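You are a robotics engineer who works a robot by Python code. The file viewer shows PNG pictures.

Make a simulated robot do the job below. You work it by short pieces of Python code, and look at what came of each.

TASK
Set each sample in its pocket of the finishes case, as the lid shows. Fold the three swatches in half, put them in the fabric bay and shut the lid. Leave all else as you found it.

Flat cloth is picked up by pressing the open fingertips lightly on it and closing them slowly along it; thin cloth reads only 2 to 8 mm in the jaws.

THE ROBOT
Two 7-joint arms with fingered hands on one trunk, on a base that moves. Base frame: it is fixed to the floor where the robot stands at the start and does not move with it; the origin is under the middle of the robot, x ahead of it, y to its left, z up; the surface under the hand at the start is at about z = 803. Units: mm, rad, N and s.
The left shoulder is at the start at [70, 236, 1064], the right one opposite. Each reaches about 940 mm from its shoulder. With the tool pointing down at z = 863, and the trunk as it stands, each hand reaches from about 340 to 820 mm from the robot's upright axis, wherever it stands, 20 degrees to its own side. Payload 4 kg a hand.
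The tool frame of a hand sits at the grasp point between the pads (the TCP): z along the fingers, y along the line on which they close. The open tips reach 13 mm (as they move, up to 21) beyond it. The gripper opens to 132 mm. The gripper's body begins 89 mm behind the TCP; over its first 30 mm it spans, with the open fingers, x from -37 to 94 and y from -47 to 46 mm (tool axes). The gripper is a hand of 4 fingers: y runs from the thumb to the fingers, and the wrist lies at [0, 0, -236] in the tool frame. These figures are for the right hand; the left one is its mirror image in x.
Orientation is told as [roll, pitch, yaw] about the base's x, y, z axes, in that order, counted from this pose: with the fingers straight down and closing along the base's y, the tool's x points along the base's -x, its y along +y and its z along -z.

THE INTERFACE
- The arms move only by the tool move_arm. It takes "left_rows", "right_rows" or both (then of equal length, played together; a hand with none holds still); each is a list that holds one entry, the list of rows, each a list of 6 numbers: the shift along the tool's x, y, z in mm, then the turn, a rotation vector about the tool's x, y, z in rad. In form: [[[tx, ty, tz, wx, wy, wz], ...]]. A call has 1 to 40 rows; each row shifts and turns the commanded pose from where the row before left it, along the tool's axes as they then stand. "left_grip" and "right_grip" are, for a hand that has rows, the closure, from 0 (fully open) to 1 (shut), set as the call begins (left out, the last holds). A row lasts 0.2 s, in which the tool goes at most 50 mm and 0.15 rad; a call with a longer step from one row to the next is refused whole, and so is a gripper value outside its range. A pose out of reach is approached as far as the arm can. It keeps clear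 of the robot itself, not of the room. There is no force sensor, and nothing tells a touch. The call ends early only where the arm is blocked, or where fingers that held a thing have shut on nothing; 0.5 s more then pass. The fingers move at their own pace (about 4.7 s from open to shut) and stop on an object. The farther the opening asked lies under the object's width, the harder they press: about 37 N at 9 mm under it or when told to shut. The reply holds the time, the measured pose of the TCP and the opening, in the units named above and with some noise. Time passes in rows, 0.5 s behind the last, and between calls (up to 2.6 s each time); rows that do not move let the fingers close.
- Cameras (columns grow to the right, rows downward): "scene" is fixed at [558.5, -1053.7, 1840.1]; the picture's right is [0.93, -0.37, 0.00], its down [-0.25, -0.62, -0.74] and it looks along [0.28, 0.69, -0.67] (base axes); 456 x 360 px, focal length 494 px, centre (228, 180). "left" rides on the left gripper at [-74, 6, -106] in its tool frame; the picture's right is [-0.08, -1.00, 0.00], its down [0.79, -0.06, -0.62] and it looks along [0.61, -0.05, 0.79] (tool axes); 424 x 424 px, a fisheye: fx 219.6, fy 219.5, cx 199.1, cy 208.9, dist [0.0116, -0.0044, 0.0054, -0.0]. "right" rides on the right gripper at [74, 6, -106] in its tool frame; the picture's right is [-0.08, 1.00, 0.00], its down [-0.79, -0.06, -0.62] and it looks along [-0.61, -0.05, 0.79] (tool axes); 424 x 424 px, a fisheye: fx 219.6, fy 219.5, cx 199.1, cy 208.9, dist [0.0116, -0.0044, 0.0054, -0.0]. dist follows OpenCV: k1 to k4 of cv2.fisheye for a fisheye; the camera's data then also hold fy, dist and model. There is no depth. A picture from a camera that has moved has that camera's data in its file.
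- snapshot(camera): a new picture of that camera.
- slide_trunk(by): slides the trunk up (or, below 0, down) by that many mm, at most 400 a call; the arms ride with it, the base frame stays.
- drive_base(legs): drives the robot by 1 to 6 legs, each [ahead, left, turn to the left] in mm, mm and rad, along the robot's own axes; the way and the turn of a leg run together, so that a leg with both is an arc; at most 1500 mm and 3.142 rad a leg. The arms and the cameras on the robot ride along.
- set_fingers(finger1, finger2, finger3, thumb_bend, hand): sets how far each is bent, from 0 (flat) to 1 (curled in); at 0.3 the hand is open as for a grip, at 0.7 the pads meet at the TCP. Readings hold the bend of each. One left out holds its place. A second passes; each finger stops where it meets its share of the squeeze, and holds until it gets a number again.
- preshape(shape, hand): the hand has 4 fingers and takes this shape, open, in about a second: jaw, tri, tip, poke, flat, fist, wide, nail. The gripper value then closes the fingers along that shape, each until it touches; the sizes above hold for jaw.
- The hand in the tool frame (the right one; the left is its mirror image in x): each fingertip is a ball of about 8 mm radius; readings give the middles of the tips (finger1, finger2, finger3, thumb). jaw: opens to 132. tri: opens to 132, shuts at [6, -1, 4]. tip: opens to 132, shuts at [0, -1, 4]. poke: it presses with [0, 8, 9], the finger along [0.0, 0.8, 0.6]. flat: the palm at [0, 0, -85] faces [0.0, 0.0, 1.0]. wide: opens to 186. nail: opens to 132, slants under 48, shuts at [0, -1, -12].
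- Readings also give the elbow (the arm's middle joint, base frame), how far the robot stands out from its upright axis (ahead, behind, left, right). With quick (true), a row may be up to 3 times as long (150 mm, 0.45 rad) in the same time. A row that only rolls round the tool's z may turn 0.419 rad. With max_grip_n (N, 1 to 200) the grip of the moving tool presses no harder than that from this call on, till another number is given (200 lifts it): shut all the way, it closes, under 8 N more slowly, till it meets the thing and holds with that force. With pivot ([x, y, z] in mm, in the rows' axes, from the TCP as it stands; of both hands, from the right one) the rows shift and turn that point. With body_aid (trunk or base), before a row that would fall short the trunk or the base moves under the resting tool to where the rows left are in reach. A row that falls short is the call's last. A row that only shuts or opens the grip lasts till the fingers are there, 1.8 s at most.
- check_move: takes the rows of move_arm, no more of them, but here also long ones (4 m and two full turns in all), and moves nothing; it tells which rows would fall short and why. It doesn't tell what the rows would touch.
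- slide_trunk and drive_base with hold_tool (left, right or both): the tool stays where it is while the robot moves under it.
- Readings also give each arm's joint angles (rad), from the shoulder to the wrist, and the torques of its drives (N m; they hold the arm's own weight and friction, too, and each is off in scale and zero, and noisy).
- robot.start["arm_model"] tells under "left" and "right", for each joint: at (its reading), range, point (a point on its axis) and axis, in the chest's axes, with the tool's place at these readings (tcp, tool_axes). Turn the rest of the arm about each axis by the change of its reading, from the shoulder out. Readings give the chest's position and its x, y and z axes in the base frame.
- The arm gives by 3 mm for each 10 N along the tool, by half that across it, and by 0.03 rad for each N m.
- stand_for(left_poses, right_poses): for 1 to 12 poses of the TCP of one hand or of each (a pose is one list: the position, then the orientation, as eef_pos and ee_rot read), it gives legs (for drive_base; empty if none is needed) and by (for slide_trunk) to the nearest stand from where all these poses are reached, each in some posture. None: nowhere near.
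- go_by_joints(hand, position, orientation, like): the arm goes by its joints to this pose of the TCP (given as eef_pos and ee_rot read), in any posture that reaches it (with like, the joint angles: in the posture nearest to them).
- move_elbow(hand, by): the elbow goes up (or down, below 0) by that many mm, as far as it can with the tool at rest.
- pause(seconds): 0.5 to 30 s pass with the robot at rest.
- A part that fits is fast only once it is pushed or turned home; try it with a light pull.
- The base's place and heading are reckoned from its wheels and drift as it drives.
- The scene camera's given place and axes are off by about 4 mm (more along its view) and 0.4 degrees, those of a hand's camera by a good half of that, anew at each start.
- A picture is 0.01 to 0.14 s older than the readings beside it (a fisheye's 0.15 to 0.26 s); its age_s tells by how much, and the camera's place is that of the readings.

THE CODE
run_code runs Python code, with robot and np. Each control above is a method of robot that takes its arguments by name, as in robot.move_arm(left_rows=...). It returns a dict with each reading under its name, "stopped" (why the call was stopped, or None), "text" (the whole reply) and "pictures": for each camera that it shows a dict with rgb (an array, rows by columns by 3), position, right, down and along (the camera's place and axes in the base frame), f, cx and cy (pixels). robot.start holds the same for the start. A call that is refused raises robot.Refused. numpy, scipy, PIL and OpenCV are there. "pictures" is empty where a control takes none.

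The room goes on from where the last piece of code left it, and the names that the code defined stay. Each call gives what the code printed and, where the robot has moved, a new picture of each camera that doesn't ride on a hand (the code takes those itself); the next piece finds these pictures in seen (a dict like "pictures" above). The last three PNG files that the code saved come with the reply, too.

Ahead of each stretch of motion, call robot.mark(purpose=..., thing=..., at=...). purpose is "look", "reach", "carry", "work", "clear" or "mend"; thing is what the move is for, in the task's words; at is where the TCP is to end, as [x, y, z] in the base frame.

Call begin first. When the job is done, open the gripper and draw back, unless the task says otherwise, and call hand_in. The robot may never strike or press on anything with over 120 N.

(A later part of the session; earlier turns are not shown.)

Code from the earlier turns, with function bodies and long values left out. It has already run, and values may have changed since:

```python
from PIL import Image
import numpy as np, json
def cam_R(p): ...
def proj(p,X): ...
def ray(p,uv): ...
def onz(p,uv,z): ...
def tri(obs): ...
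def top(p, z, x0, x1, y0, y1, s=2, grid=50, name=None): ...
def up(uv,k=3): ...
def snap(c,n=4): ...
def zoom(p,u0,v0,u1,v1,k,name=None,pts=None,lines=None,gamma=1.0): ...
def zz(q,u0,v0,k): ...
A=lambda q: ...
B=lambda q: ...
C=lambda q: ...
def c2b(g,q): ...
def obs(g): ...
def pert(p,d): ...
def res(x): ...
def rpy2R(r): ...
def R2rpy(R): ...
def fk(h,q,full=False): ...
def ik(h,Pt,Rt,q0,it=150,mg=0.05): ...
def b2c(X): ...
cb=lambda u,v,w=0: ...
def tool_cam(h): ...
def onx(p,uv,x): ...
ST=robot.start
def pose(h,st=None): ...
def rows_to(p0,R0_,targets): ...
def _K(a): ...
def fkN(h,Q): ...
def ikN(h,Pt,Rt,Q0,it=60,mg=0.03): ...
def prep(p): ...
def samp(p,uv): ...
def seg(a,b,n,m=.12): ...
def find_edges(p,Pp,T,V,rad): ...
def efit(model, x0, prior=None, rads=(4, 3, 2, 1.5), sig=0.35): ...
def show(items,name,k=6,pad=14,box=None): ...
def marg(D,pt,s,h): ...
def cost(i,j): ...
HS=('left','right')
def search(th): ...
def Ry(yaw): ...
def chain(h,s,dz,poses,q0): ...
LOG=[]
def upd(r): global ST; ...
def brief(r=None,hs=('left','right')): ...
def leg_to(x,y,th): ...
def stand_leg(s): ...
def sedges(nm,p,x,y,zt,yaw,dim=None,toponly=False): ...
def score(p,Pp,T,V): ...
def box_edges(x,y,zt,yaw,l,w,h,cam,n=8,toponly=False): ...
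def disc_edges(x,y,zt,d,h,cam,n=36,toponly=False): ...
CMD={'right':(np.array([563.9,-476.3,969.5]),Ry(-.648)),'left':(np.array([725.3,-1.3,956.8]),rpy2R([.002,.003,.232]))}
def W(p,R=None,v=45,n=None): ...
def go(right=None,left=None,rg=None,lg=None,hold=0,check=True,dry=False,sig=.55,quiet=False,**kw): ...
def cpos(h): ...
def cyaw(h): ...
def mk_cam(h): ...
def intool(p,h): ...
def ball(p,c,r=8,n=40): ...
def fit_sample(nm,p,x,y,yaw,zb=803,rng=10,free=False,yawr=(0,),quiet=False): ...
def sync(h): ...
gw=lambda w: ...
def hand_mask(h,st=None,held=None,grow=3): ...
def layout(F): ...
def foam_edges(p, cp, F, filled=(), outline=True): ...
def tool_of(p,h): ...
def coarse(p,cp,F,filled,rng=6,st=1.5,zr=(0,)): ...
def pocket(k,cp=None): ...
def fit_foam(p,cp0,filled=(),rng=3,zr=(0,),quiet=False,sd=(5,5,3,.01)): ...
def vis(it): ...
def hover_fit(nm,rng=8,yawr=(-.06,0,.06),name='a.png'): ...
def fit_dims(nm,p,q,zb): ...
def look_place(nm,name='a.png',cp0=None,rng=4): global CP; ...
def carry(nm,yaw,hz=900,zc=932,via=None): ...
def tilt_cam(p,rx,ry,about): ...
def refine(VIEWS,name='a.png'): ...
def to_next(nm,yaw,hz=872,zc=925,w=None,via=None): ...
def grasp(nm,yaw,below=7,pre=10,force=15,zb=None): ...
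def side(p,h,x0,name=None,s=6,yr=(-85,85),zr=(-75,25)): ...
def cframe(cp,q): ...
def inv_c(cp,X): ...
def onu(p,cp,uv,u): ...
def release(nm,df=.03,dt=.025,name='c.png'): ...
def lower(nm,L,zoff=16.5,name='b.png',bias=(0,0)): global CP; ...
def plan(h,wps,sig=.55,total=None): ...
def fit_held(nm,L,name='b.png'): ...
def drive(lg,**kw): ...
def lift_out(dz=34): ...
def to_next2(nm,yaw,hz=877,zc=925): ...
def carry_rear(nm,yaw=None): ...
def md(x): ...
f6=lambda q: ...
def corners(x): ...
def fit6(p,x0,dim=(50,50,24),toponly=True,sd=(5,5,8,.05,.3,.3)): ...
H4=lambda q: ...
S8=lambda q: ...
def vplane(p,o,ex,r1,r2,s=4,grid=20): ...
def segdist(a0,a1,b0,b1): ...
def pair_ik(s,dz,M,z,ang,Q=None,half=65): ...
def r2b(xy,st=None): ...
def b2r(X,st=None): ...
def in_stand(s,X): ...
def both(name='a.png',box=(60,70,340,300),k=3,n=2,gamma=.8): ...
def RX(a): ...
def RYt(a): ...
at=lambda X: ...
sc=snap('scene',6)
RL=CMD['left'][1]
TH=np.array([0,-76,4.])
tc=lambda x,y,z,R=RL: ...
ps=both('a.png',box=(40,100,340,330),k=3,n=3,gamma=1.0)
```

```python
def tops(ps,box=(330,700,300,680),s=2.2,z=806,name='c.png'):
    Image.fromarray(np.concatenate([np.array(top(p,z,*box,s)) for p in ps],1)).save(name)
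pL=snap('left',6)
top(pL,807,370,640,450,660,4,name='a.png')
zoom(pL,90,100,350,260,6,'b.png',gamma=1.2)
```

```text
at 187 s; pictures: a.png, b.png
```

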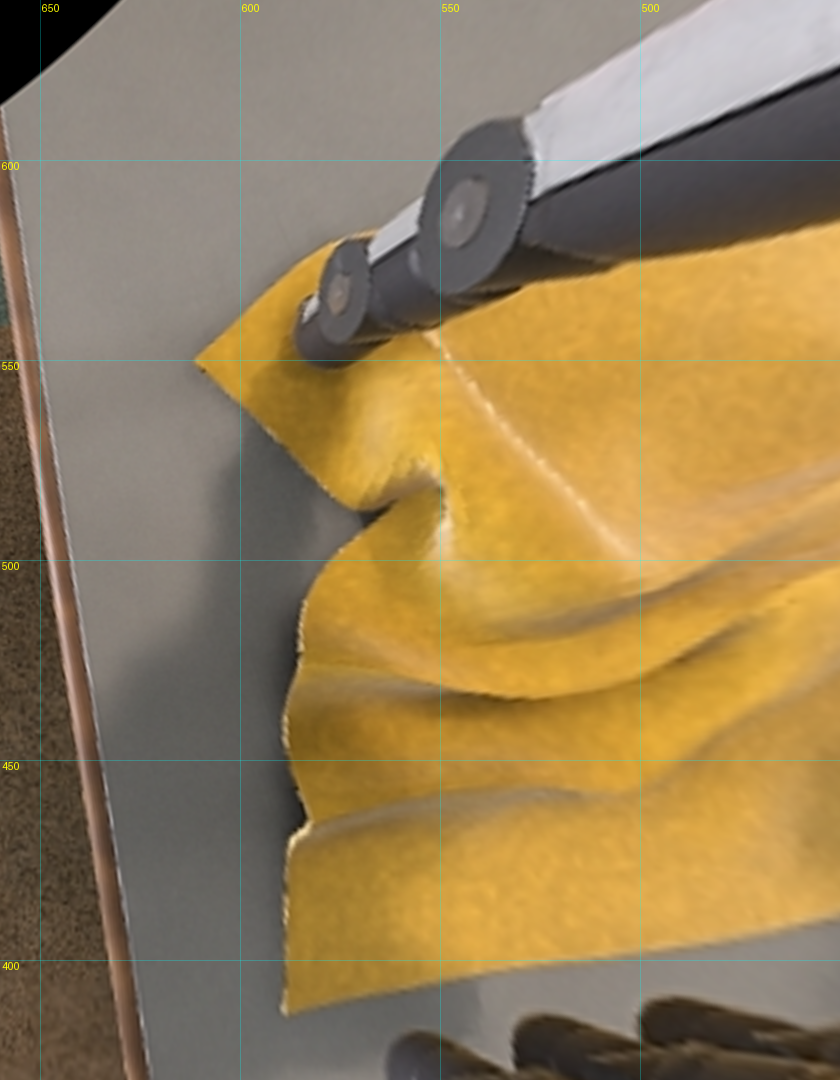

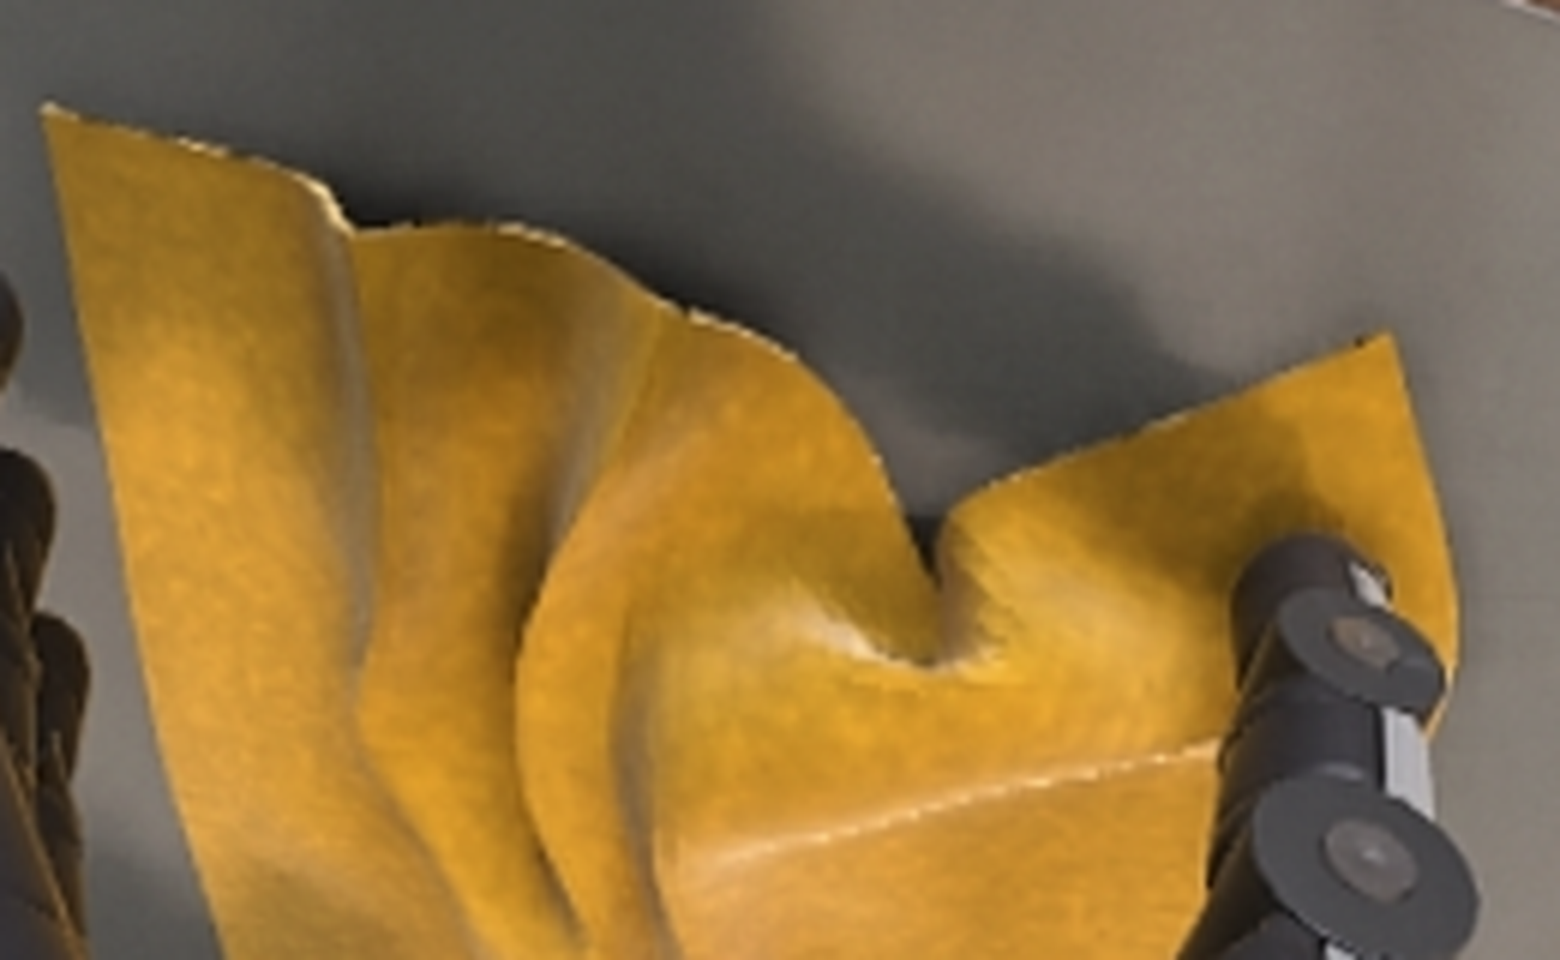

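```python
r=go(left=[W(tc(564,580,810.8),RL,4),W(tc(600,592,810.8),RL,6)])
pL=snap('left',6)
top(pL,807,370,680,430,680,3.5,name='a.png')
zoom(pL,40,90,350,330,5,'b.png',gamma=1.2)
print(ST['left_fingertips'],ST['left_joint torques'])
```

```text
left rows 9 at [527.5 582.6 838. ] rot [0.271, 0.002, 1.712] err [-1.3  0.7  2.4] [-0.001 -0.009  0.   ] w 132.0 bend [0.3, 0.3, 0.3, 0.29] t 189.1
[[-22.8, 73.7, 6.3], [-0.1, 73.9, 5.9], [22.9, 73.3, 6.6], [0.6, -76.1, 2.8]] [21.21, -1.02, 6.7, -3.49, 0.31, -0.84, 0.06]
at 189 s; pictures: scene, a.png, b.png
```

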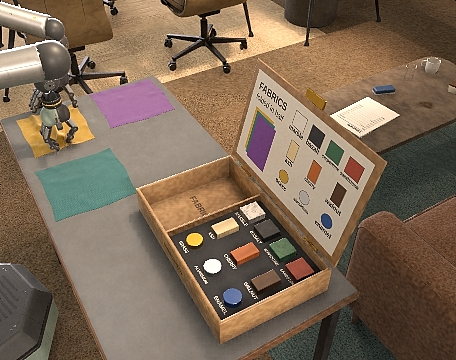

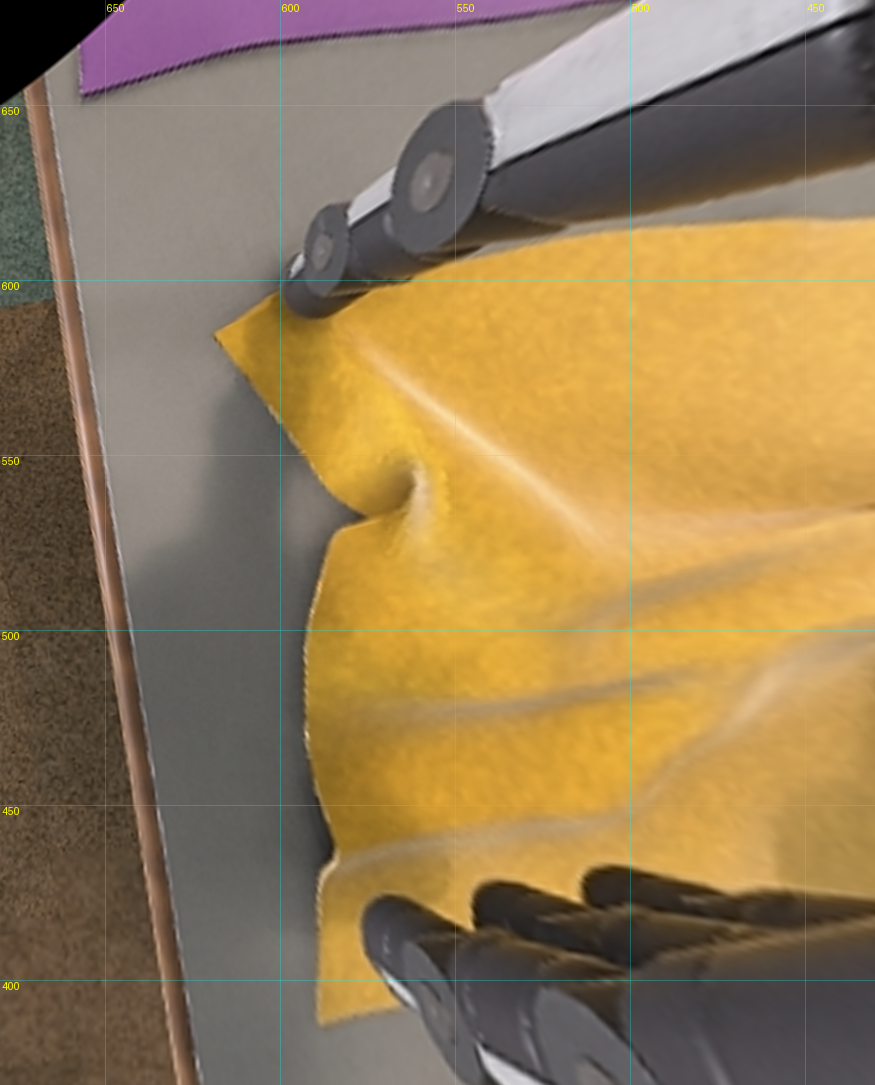

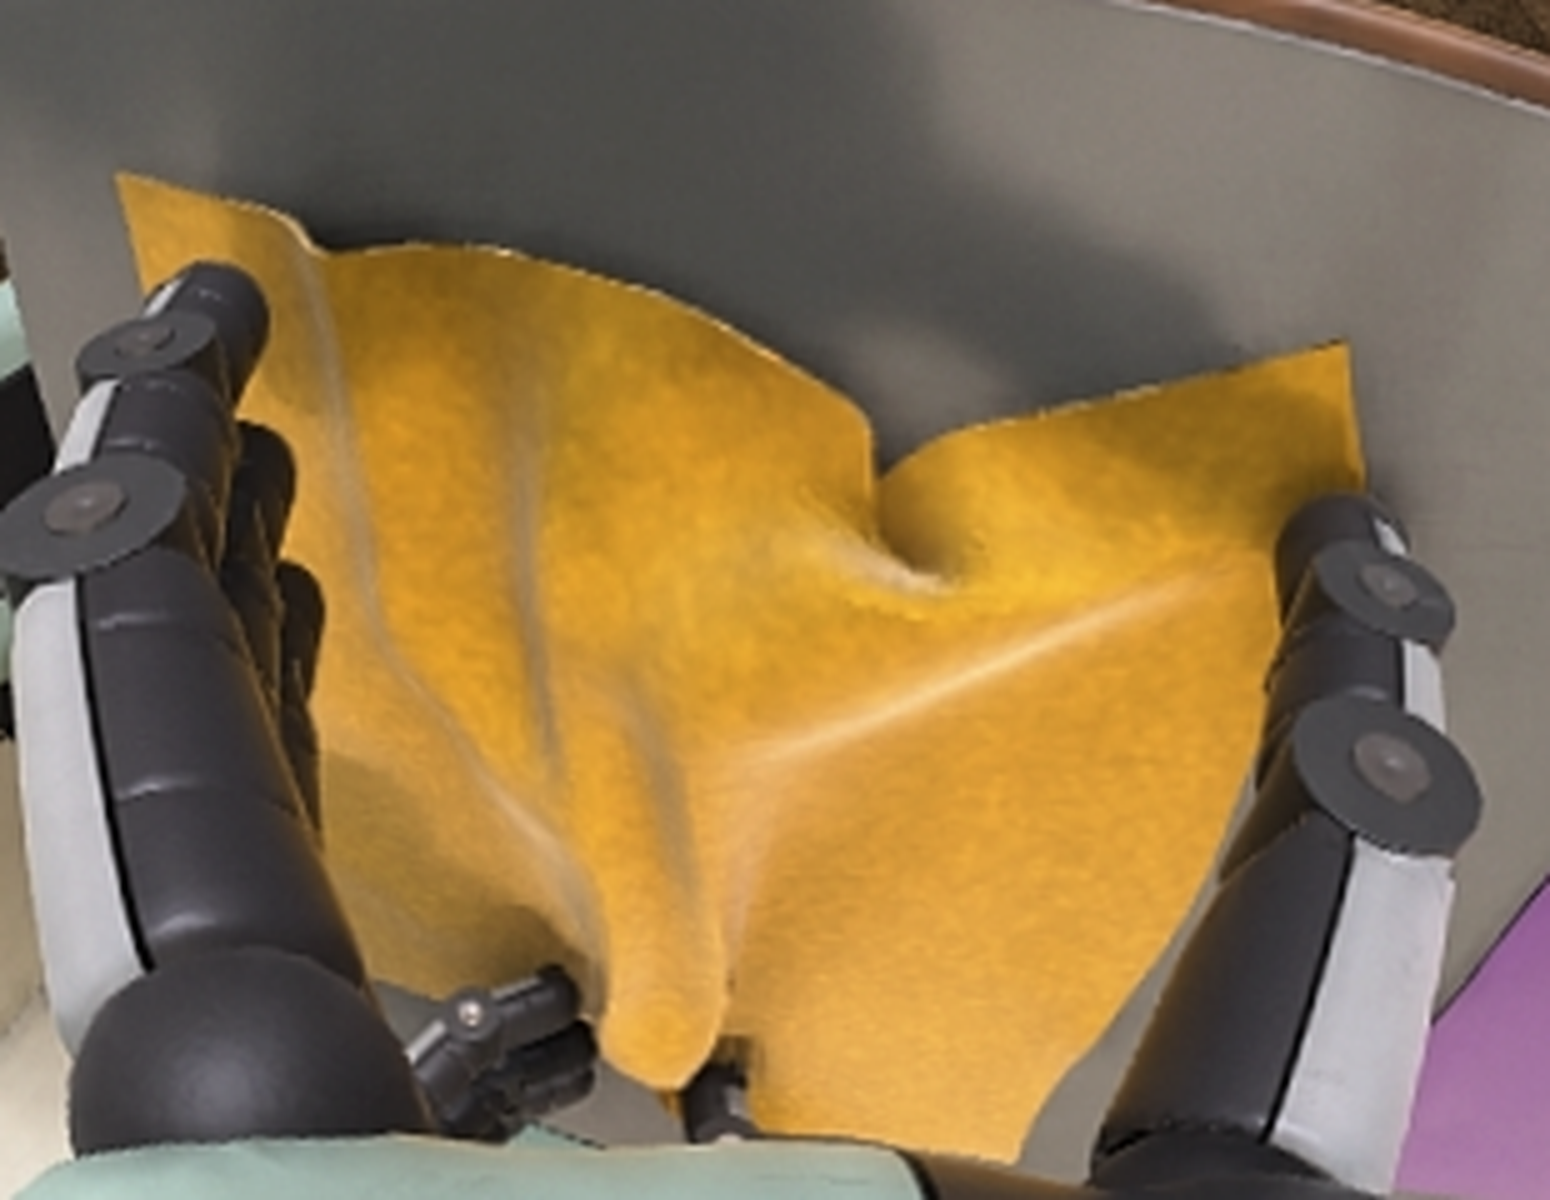

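```python
robot.mark(purpose='mend',thing='yellow swatch',at=tc(612,603,810.8).tolist())
r=go(left=[W(tc(598,592,830),RL,20),W(tc(570,580,832),RL,25),W(tc(567,578,820),RL,12),W(tc(567,578,810.5),RL,6),W(tc(567,578,810.5),RL,6,.7),W(tc(590,592,810.5),RL,6),W(tc(614,603,810.5),RL,6)])
pL=snap('left',6)
top(pL,807,370,680,430,680,3.5,name='a.png')
zoom(pL,40,90,350,330,5,'b.png',gamma=1.2)
print(ST['left_fingertips'],ST['left_joint torques'])
```

```text
left rows 16 at [544.1 592.8 838.6] rot [0.27, 0.003, 1.709] err [ 1.3 -0.1  3.3] [-0.002 -0.01  -0.003] w 132.0 bend [0.3, 0.3, 0.3, 0.28] t 192.8
[[-22.8, 73.7, 6.3], [-0.1, 73.9, 5.9], [22.9, 73.3, 6.6], [0.5, -75.4, 3.7]] [21.62, 0.2, 2.63, -4.27, 0.01, -0.98, 0.23]
at 193 s; pictures: scene, a.png, b.png
```

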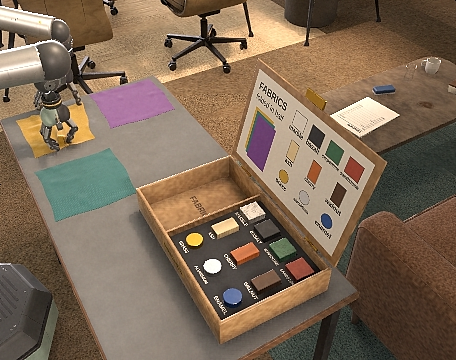

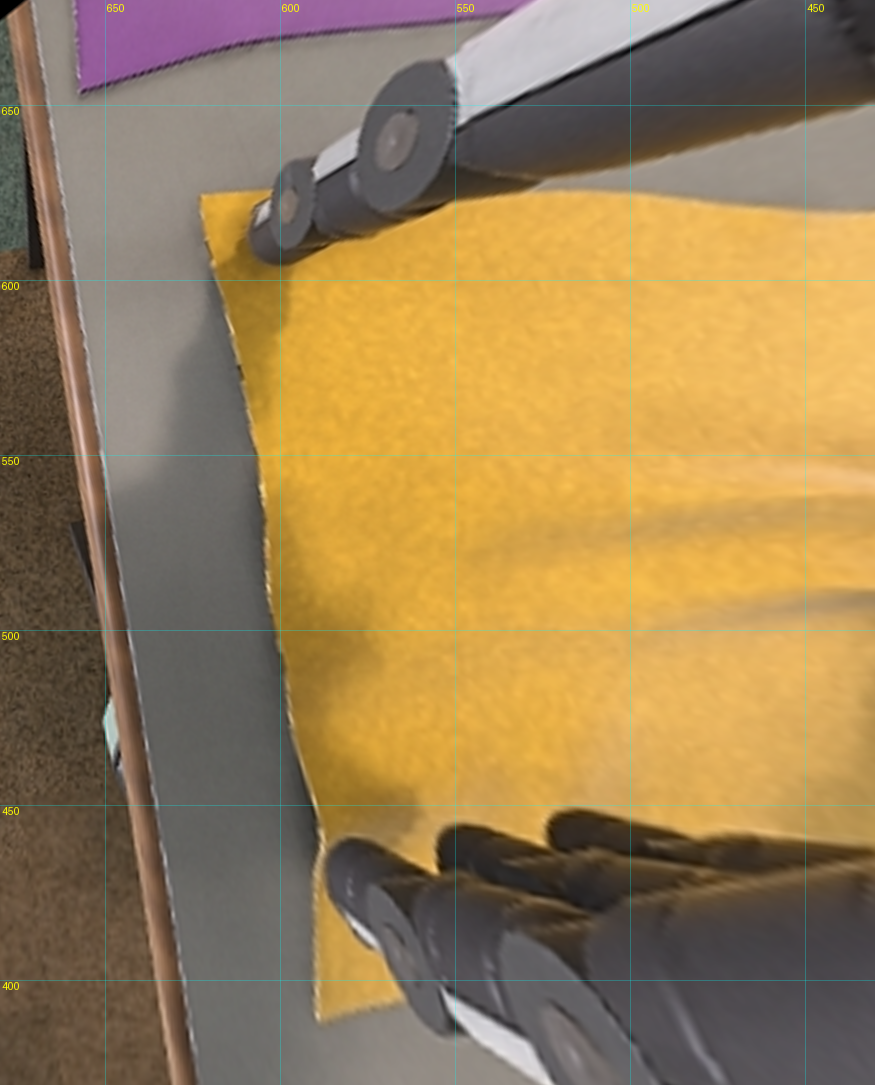

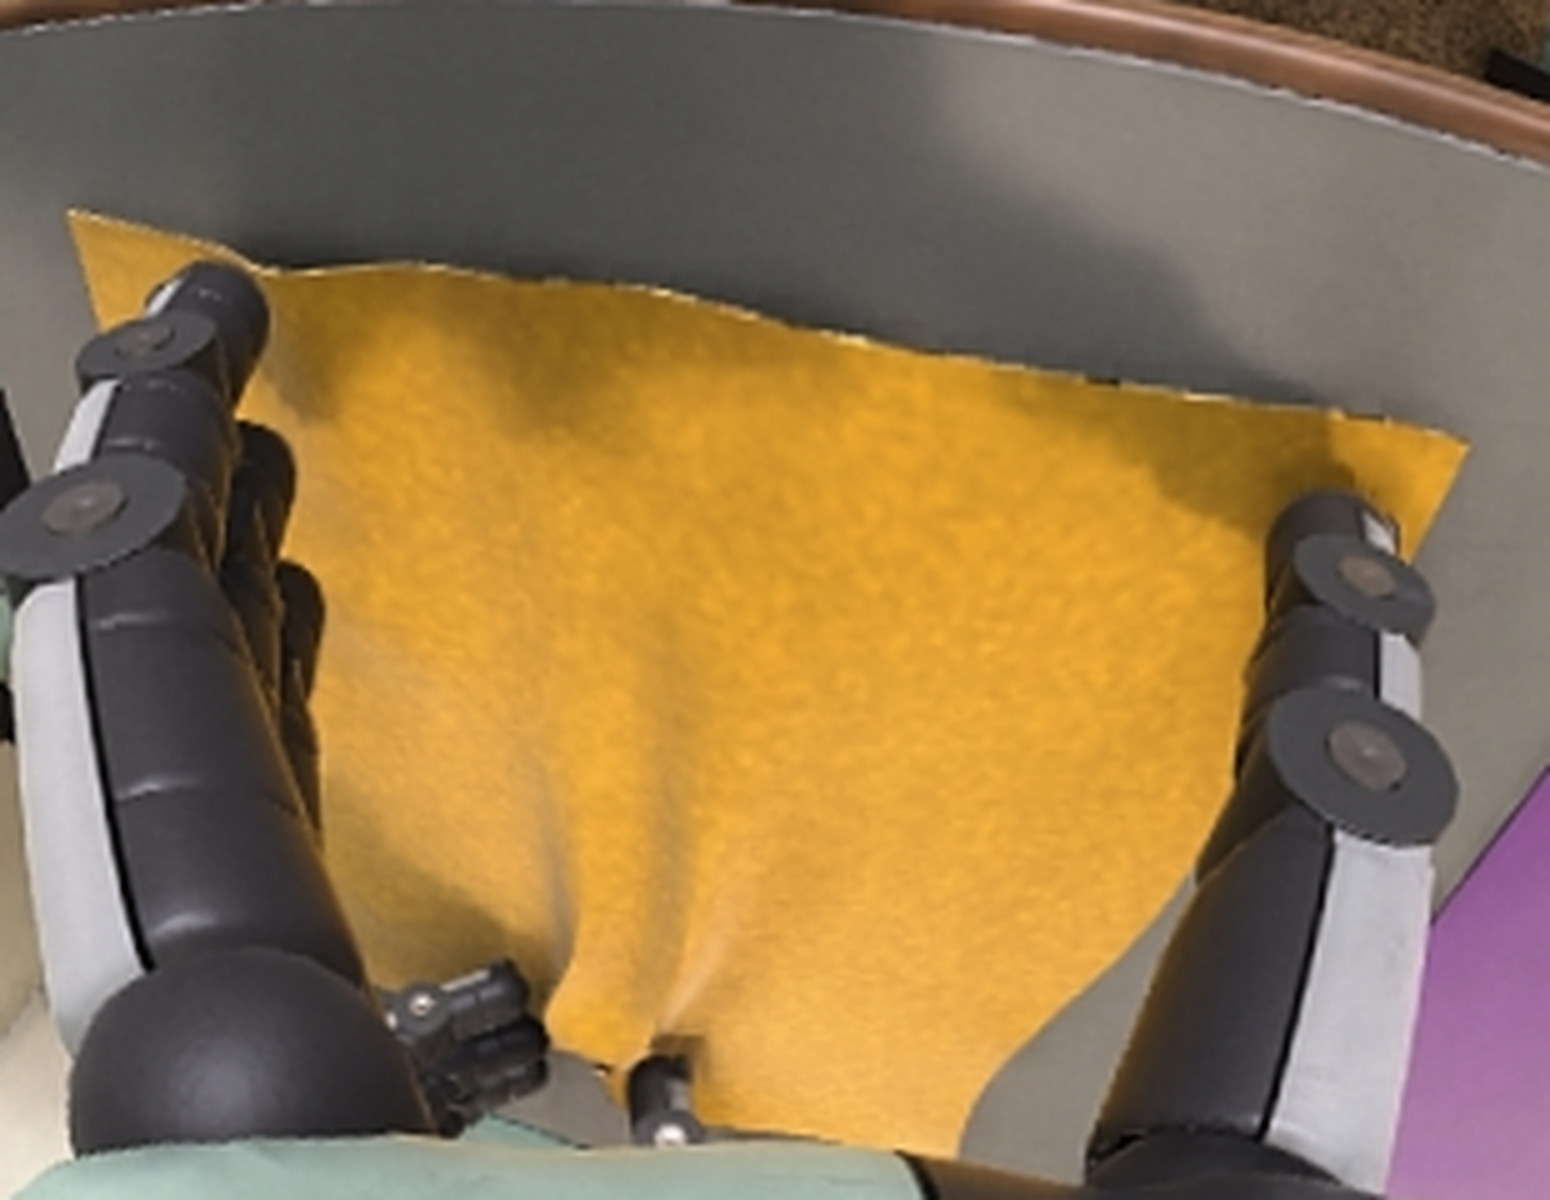

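```python
ps=[snap(h,6) for h in HS]
tops(ps,(360,680,320,660),2.6,807,'a.png')
zoom(ps[1],50,130,350,330,5,'b.png',gamma=1.1)
sc=snap('scene',8)
zoom(sc,0,70,130,180,9,'c.png',gamma=1.0)
brief()
```

```text
left [544.1, 592.8, 838.6] [0.27, 0.003, 1.709] w 132.0 bend [0.3, 0.3, 0.3, 0.28] q [1.555, -0.188, -2.426, 0.618, -1.265, 0.805, -1.065]
right [524.7, 382.2, 818.2] [0.024, -0.002, 1.704] w 29.0 bend [0.61, 0.63, 0.6, 0.62] q [1.56, 0.403, -1.983, 1.696, -1.155, -0.038, 0.033]
t 192.8 base [37.0, 257.4, 0.454] chest [42.3, 260.2, 1263.5]
at 193 s; pictures: a.png, b.png, c.png
```

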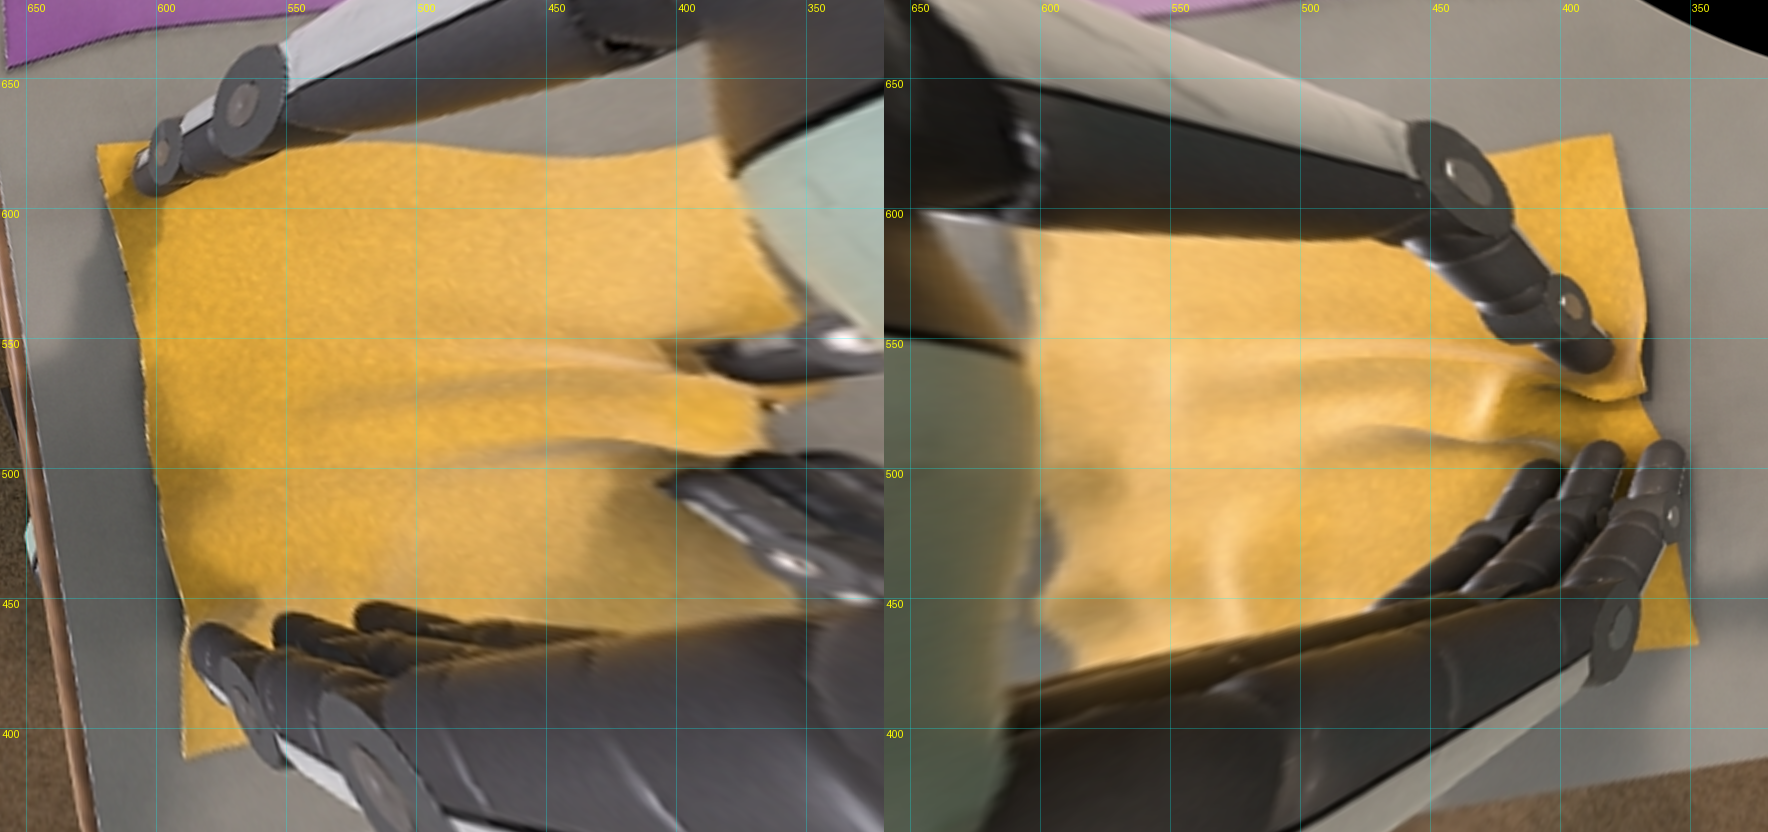

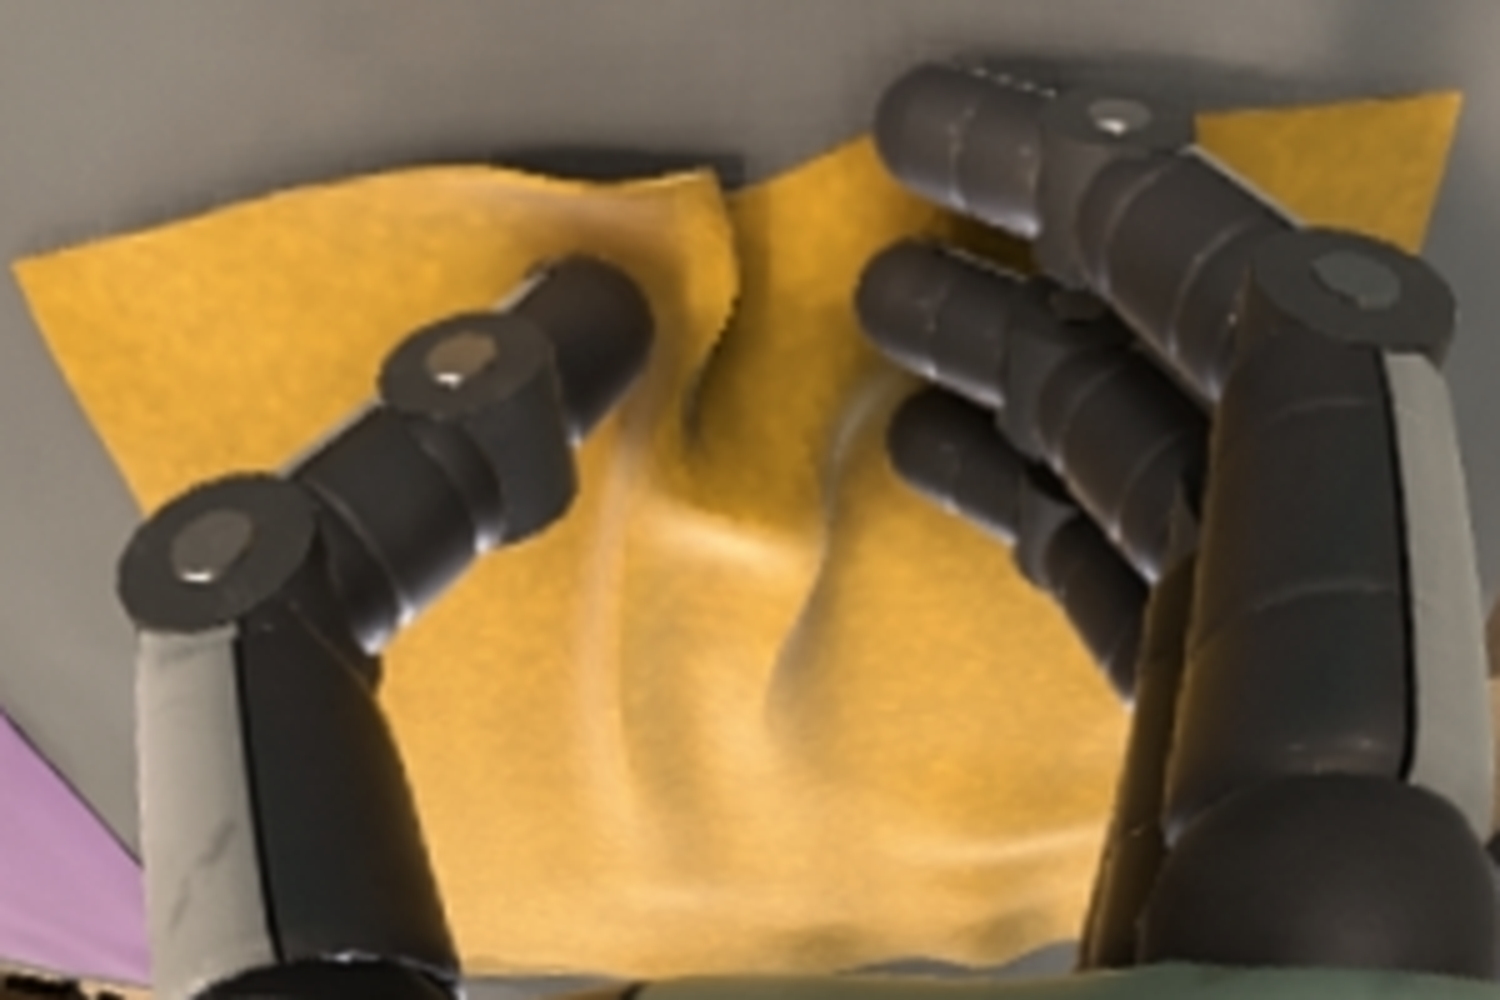

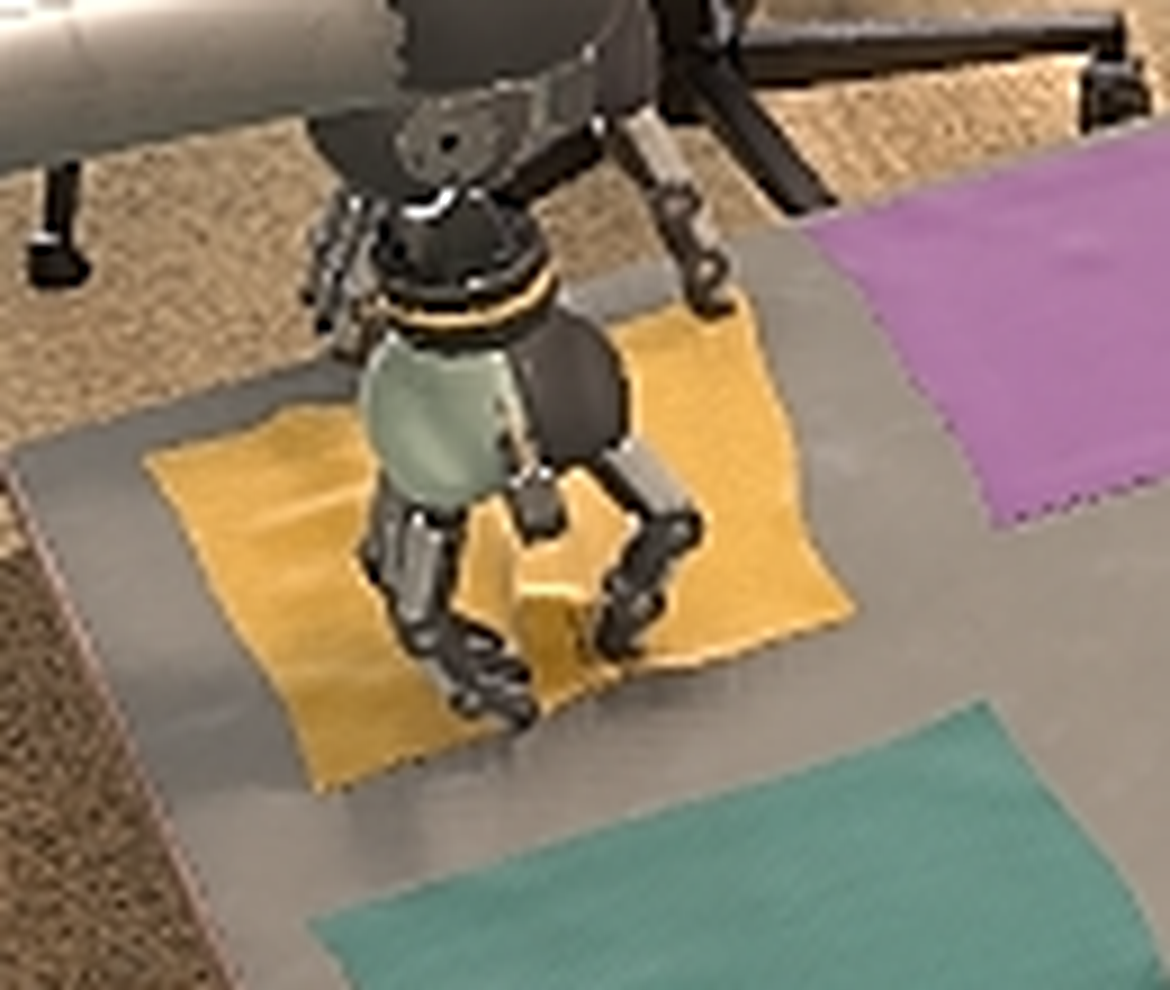

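```python
robot.mark(purpose='mend',thing='yellow swatch',at=[515,550,880])
RLv=Ry(1.712)@RX(-.01)
r=go(left=[W(tc(621,604.5,810.5),RL,4),W(tc(621,604.5,810.5),RL,4,.7),W(tc(620,603,840),RL,15),W([520,560,880],RLv,20,4)],
     right=[W(CMD['right'][0]+[0,2,0],None,4,8)],lg=gw(46),rg=gw(79),max_grip_n=200,hold=2)
ps=[snap(h,6) for h in HS]
tops(ps,(360,690,320,660),2.6,807,'a.png')
zoom(ps[1],50,130,350,330,5,'b.png',gamma=1.1)
print(ST['right_fingertips'],ST['left_fingertips'])
```

```text
right rows 12 at [523.5 381.9 818. ] rot [0.031, 0.0, 1.707] err [-3.5  0.9  3. ] [-0.002  0.011 -0.005] w 40.4 bend [0.59, 0.54, 0.56, 0.6] t 196.5
left rows 12 at [519.7 561.8 879.7] rot [0.015, 0.002, 1.71] err [-0.3  1.8 -0.3] [-0.003  0.005 -0.002] w 46.2 bend [0.56, 0.56, 0.56, 0.56] t 196.5
[[23.0, 25.7, 5.2], [0.2, 35.1, 5.2], [-22.9, 30.5, 4.6], [-0.2, -25.3, 3.0]] [[-22.9, 29.8, 4.9], [0.2, 31.2, 5.3], [22.6, 31.4, 4.6], [-0.1, -32.8, 4.2]]
at 196 s; pictures: scene, a.png, b.png
```

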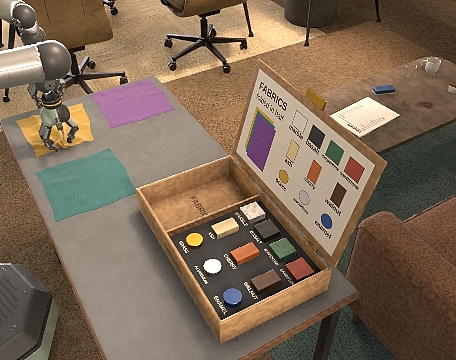

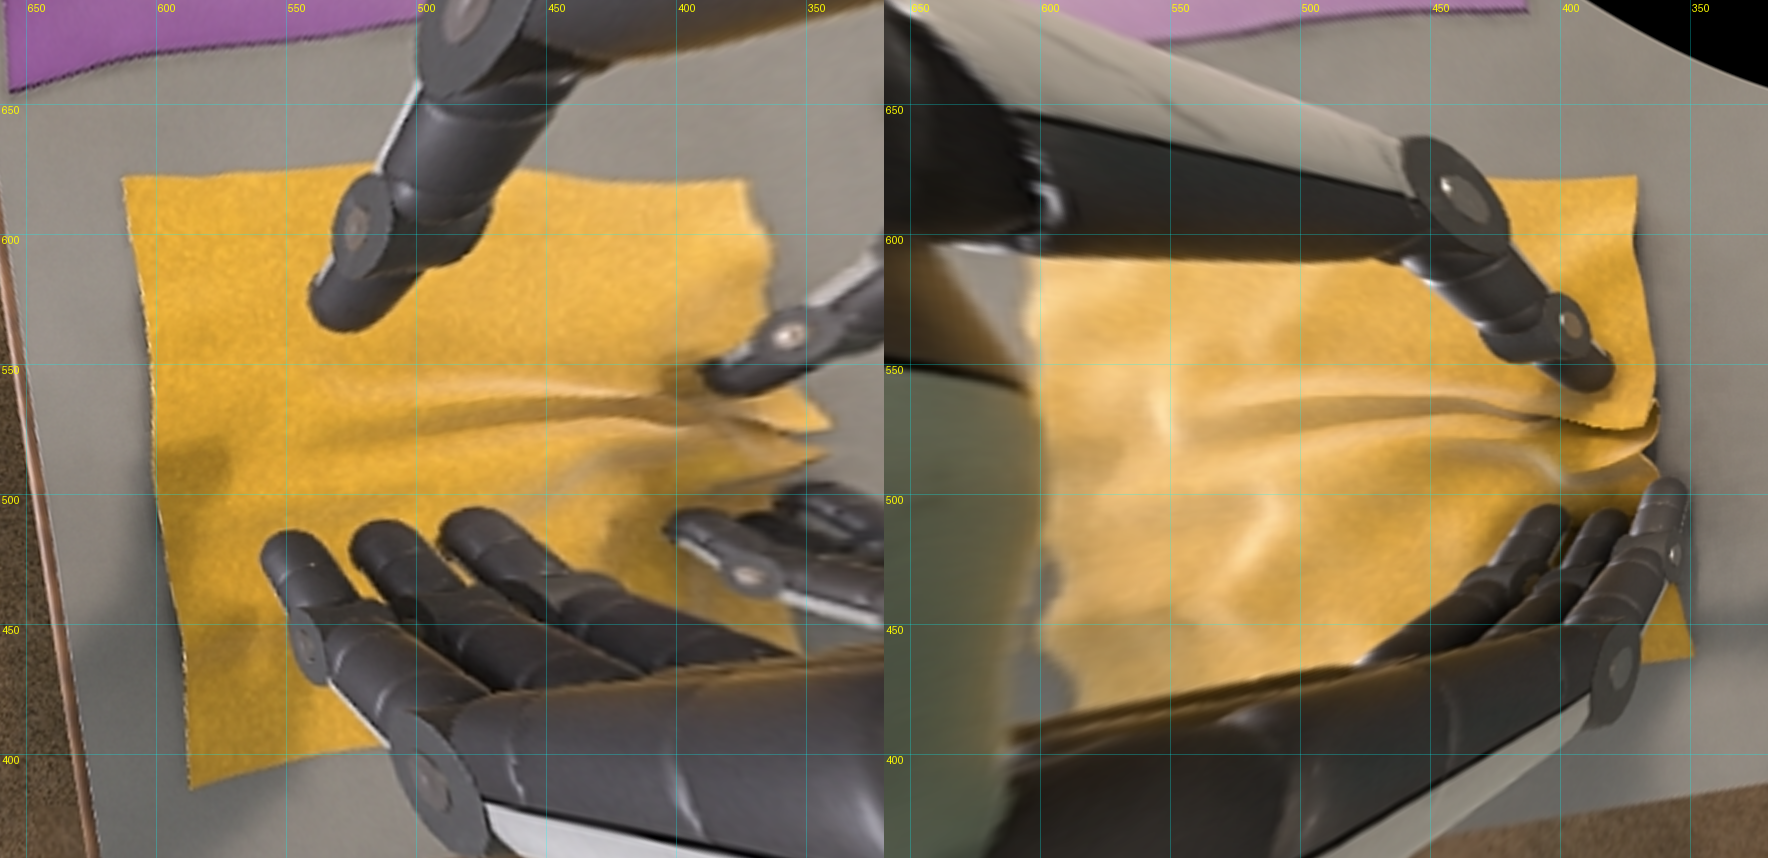

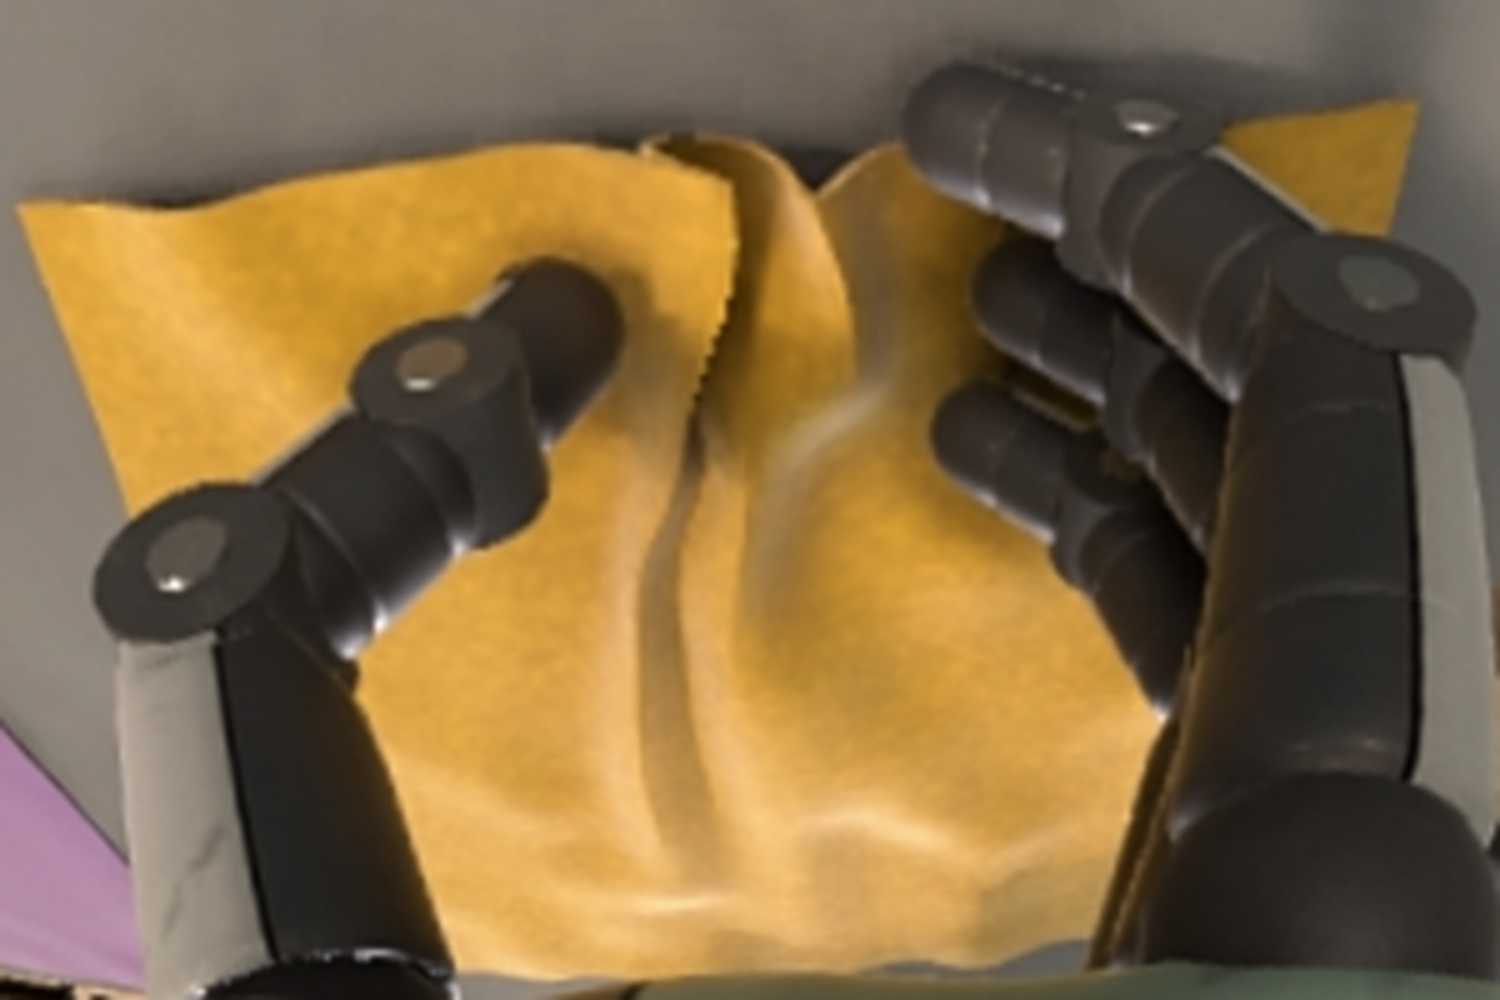

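```python
RR=Ry(1.712)@RX(-.28)
robot.mark(purpose='mend',thing='yellow swatch',at=tc(645,405,809,RR).tolist())
r=go(right=[W([525,382,850],None,25),W(tc(588,400,850,RR),RR,20,5),W(tc(590,400,826,RR),RR,8)],rg=0.,hold=3)
ps=[snap(h,4) for h in HS]
tops(ps,(360,700,320,660),2.6,806,'a.png')
print(ST['right_fingertips'],ST['right_joint torques'])
```

```text
right rows 14 at [517.5 391.  851.2] rot [0.283, 0.005, 1.707] err [-1.3  1.1  0.4] [-0.005  0.002 -0.005] w 132.0 bend [0.29, 0.3, 0.3, 0.3] t 199.4
[[23.1, 74.5, 5.1], [-0.1, 74.4, 4.5], [-22.4, 74.0, 6.2], [0.9, -76.2, 3.8]] [23.09, 0.4, 8.55, -0.56, -0.1, 0.33, 0.0]
at 199 s; pictures: scene, a.png
```

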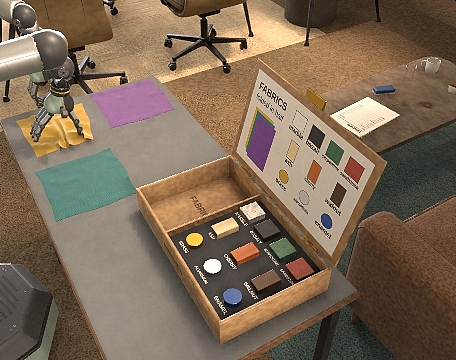

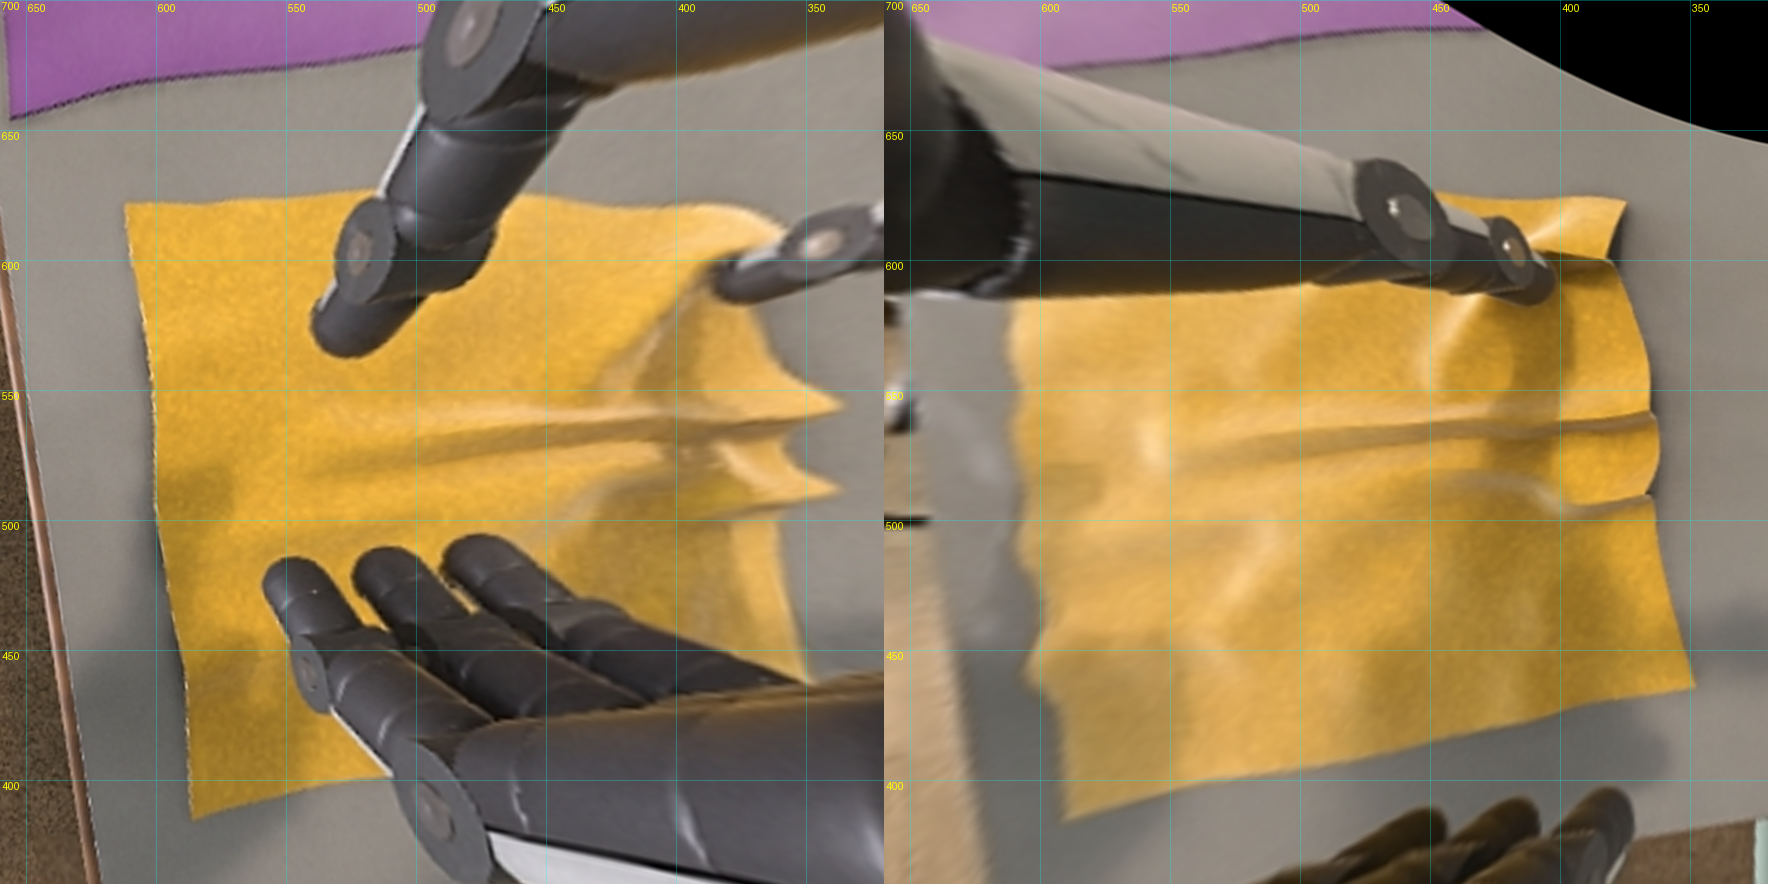

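```python
r0=robot.snapshot(camera='right'); print({k:r0.get(k) for k in ['time_s','right_eef_pos','right_width','left_eef_pos']}, CMD['right'][0])
r=go(right=[W(tc(590,402,809.3,RR),RR,6),W(tc(590,402,809.3,RR),RR,6,.7),W(tc(650,411,809.3,RR),RR,6)])
ps=[snap(h,4) for h in HS]
tops(ps,(360,720,320,660),2.6,806,'a.png')
print(ST['right_fingertips'],ST['right_joint torques'])
```

```text
{'time_s': None, 'right_eef_pos': None, 'right_width': None, 'left_eef_pos': None} [518.78115362 389.87626372 850.84725104]
right rows 15 at [576.4 402.  837.6] rot [0.27, 0.003, 1.707] err [-2.4  1.1  3.5] [-0.002 -0.01  -0.005] w 132.0 bend [0.29, 0.3, 0.3, 0.29] t 202.7
[[23.1, 74.5, 5.1], [-0.1, 74.4, 4.5], [-22.4, 74.0, 6.2], [0.4, -73.7, 3.7]] [21.23, 0.55, 5.31, -3.04, 0.41, -0.95, -0.06]
at 203 s; pictures: scene, a.png
```

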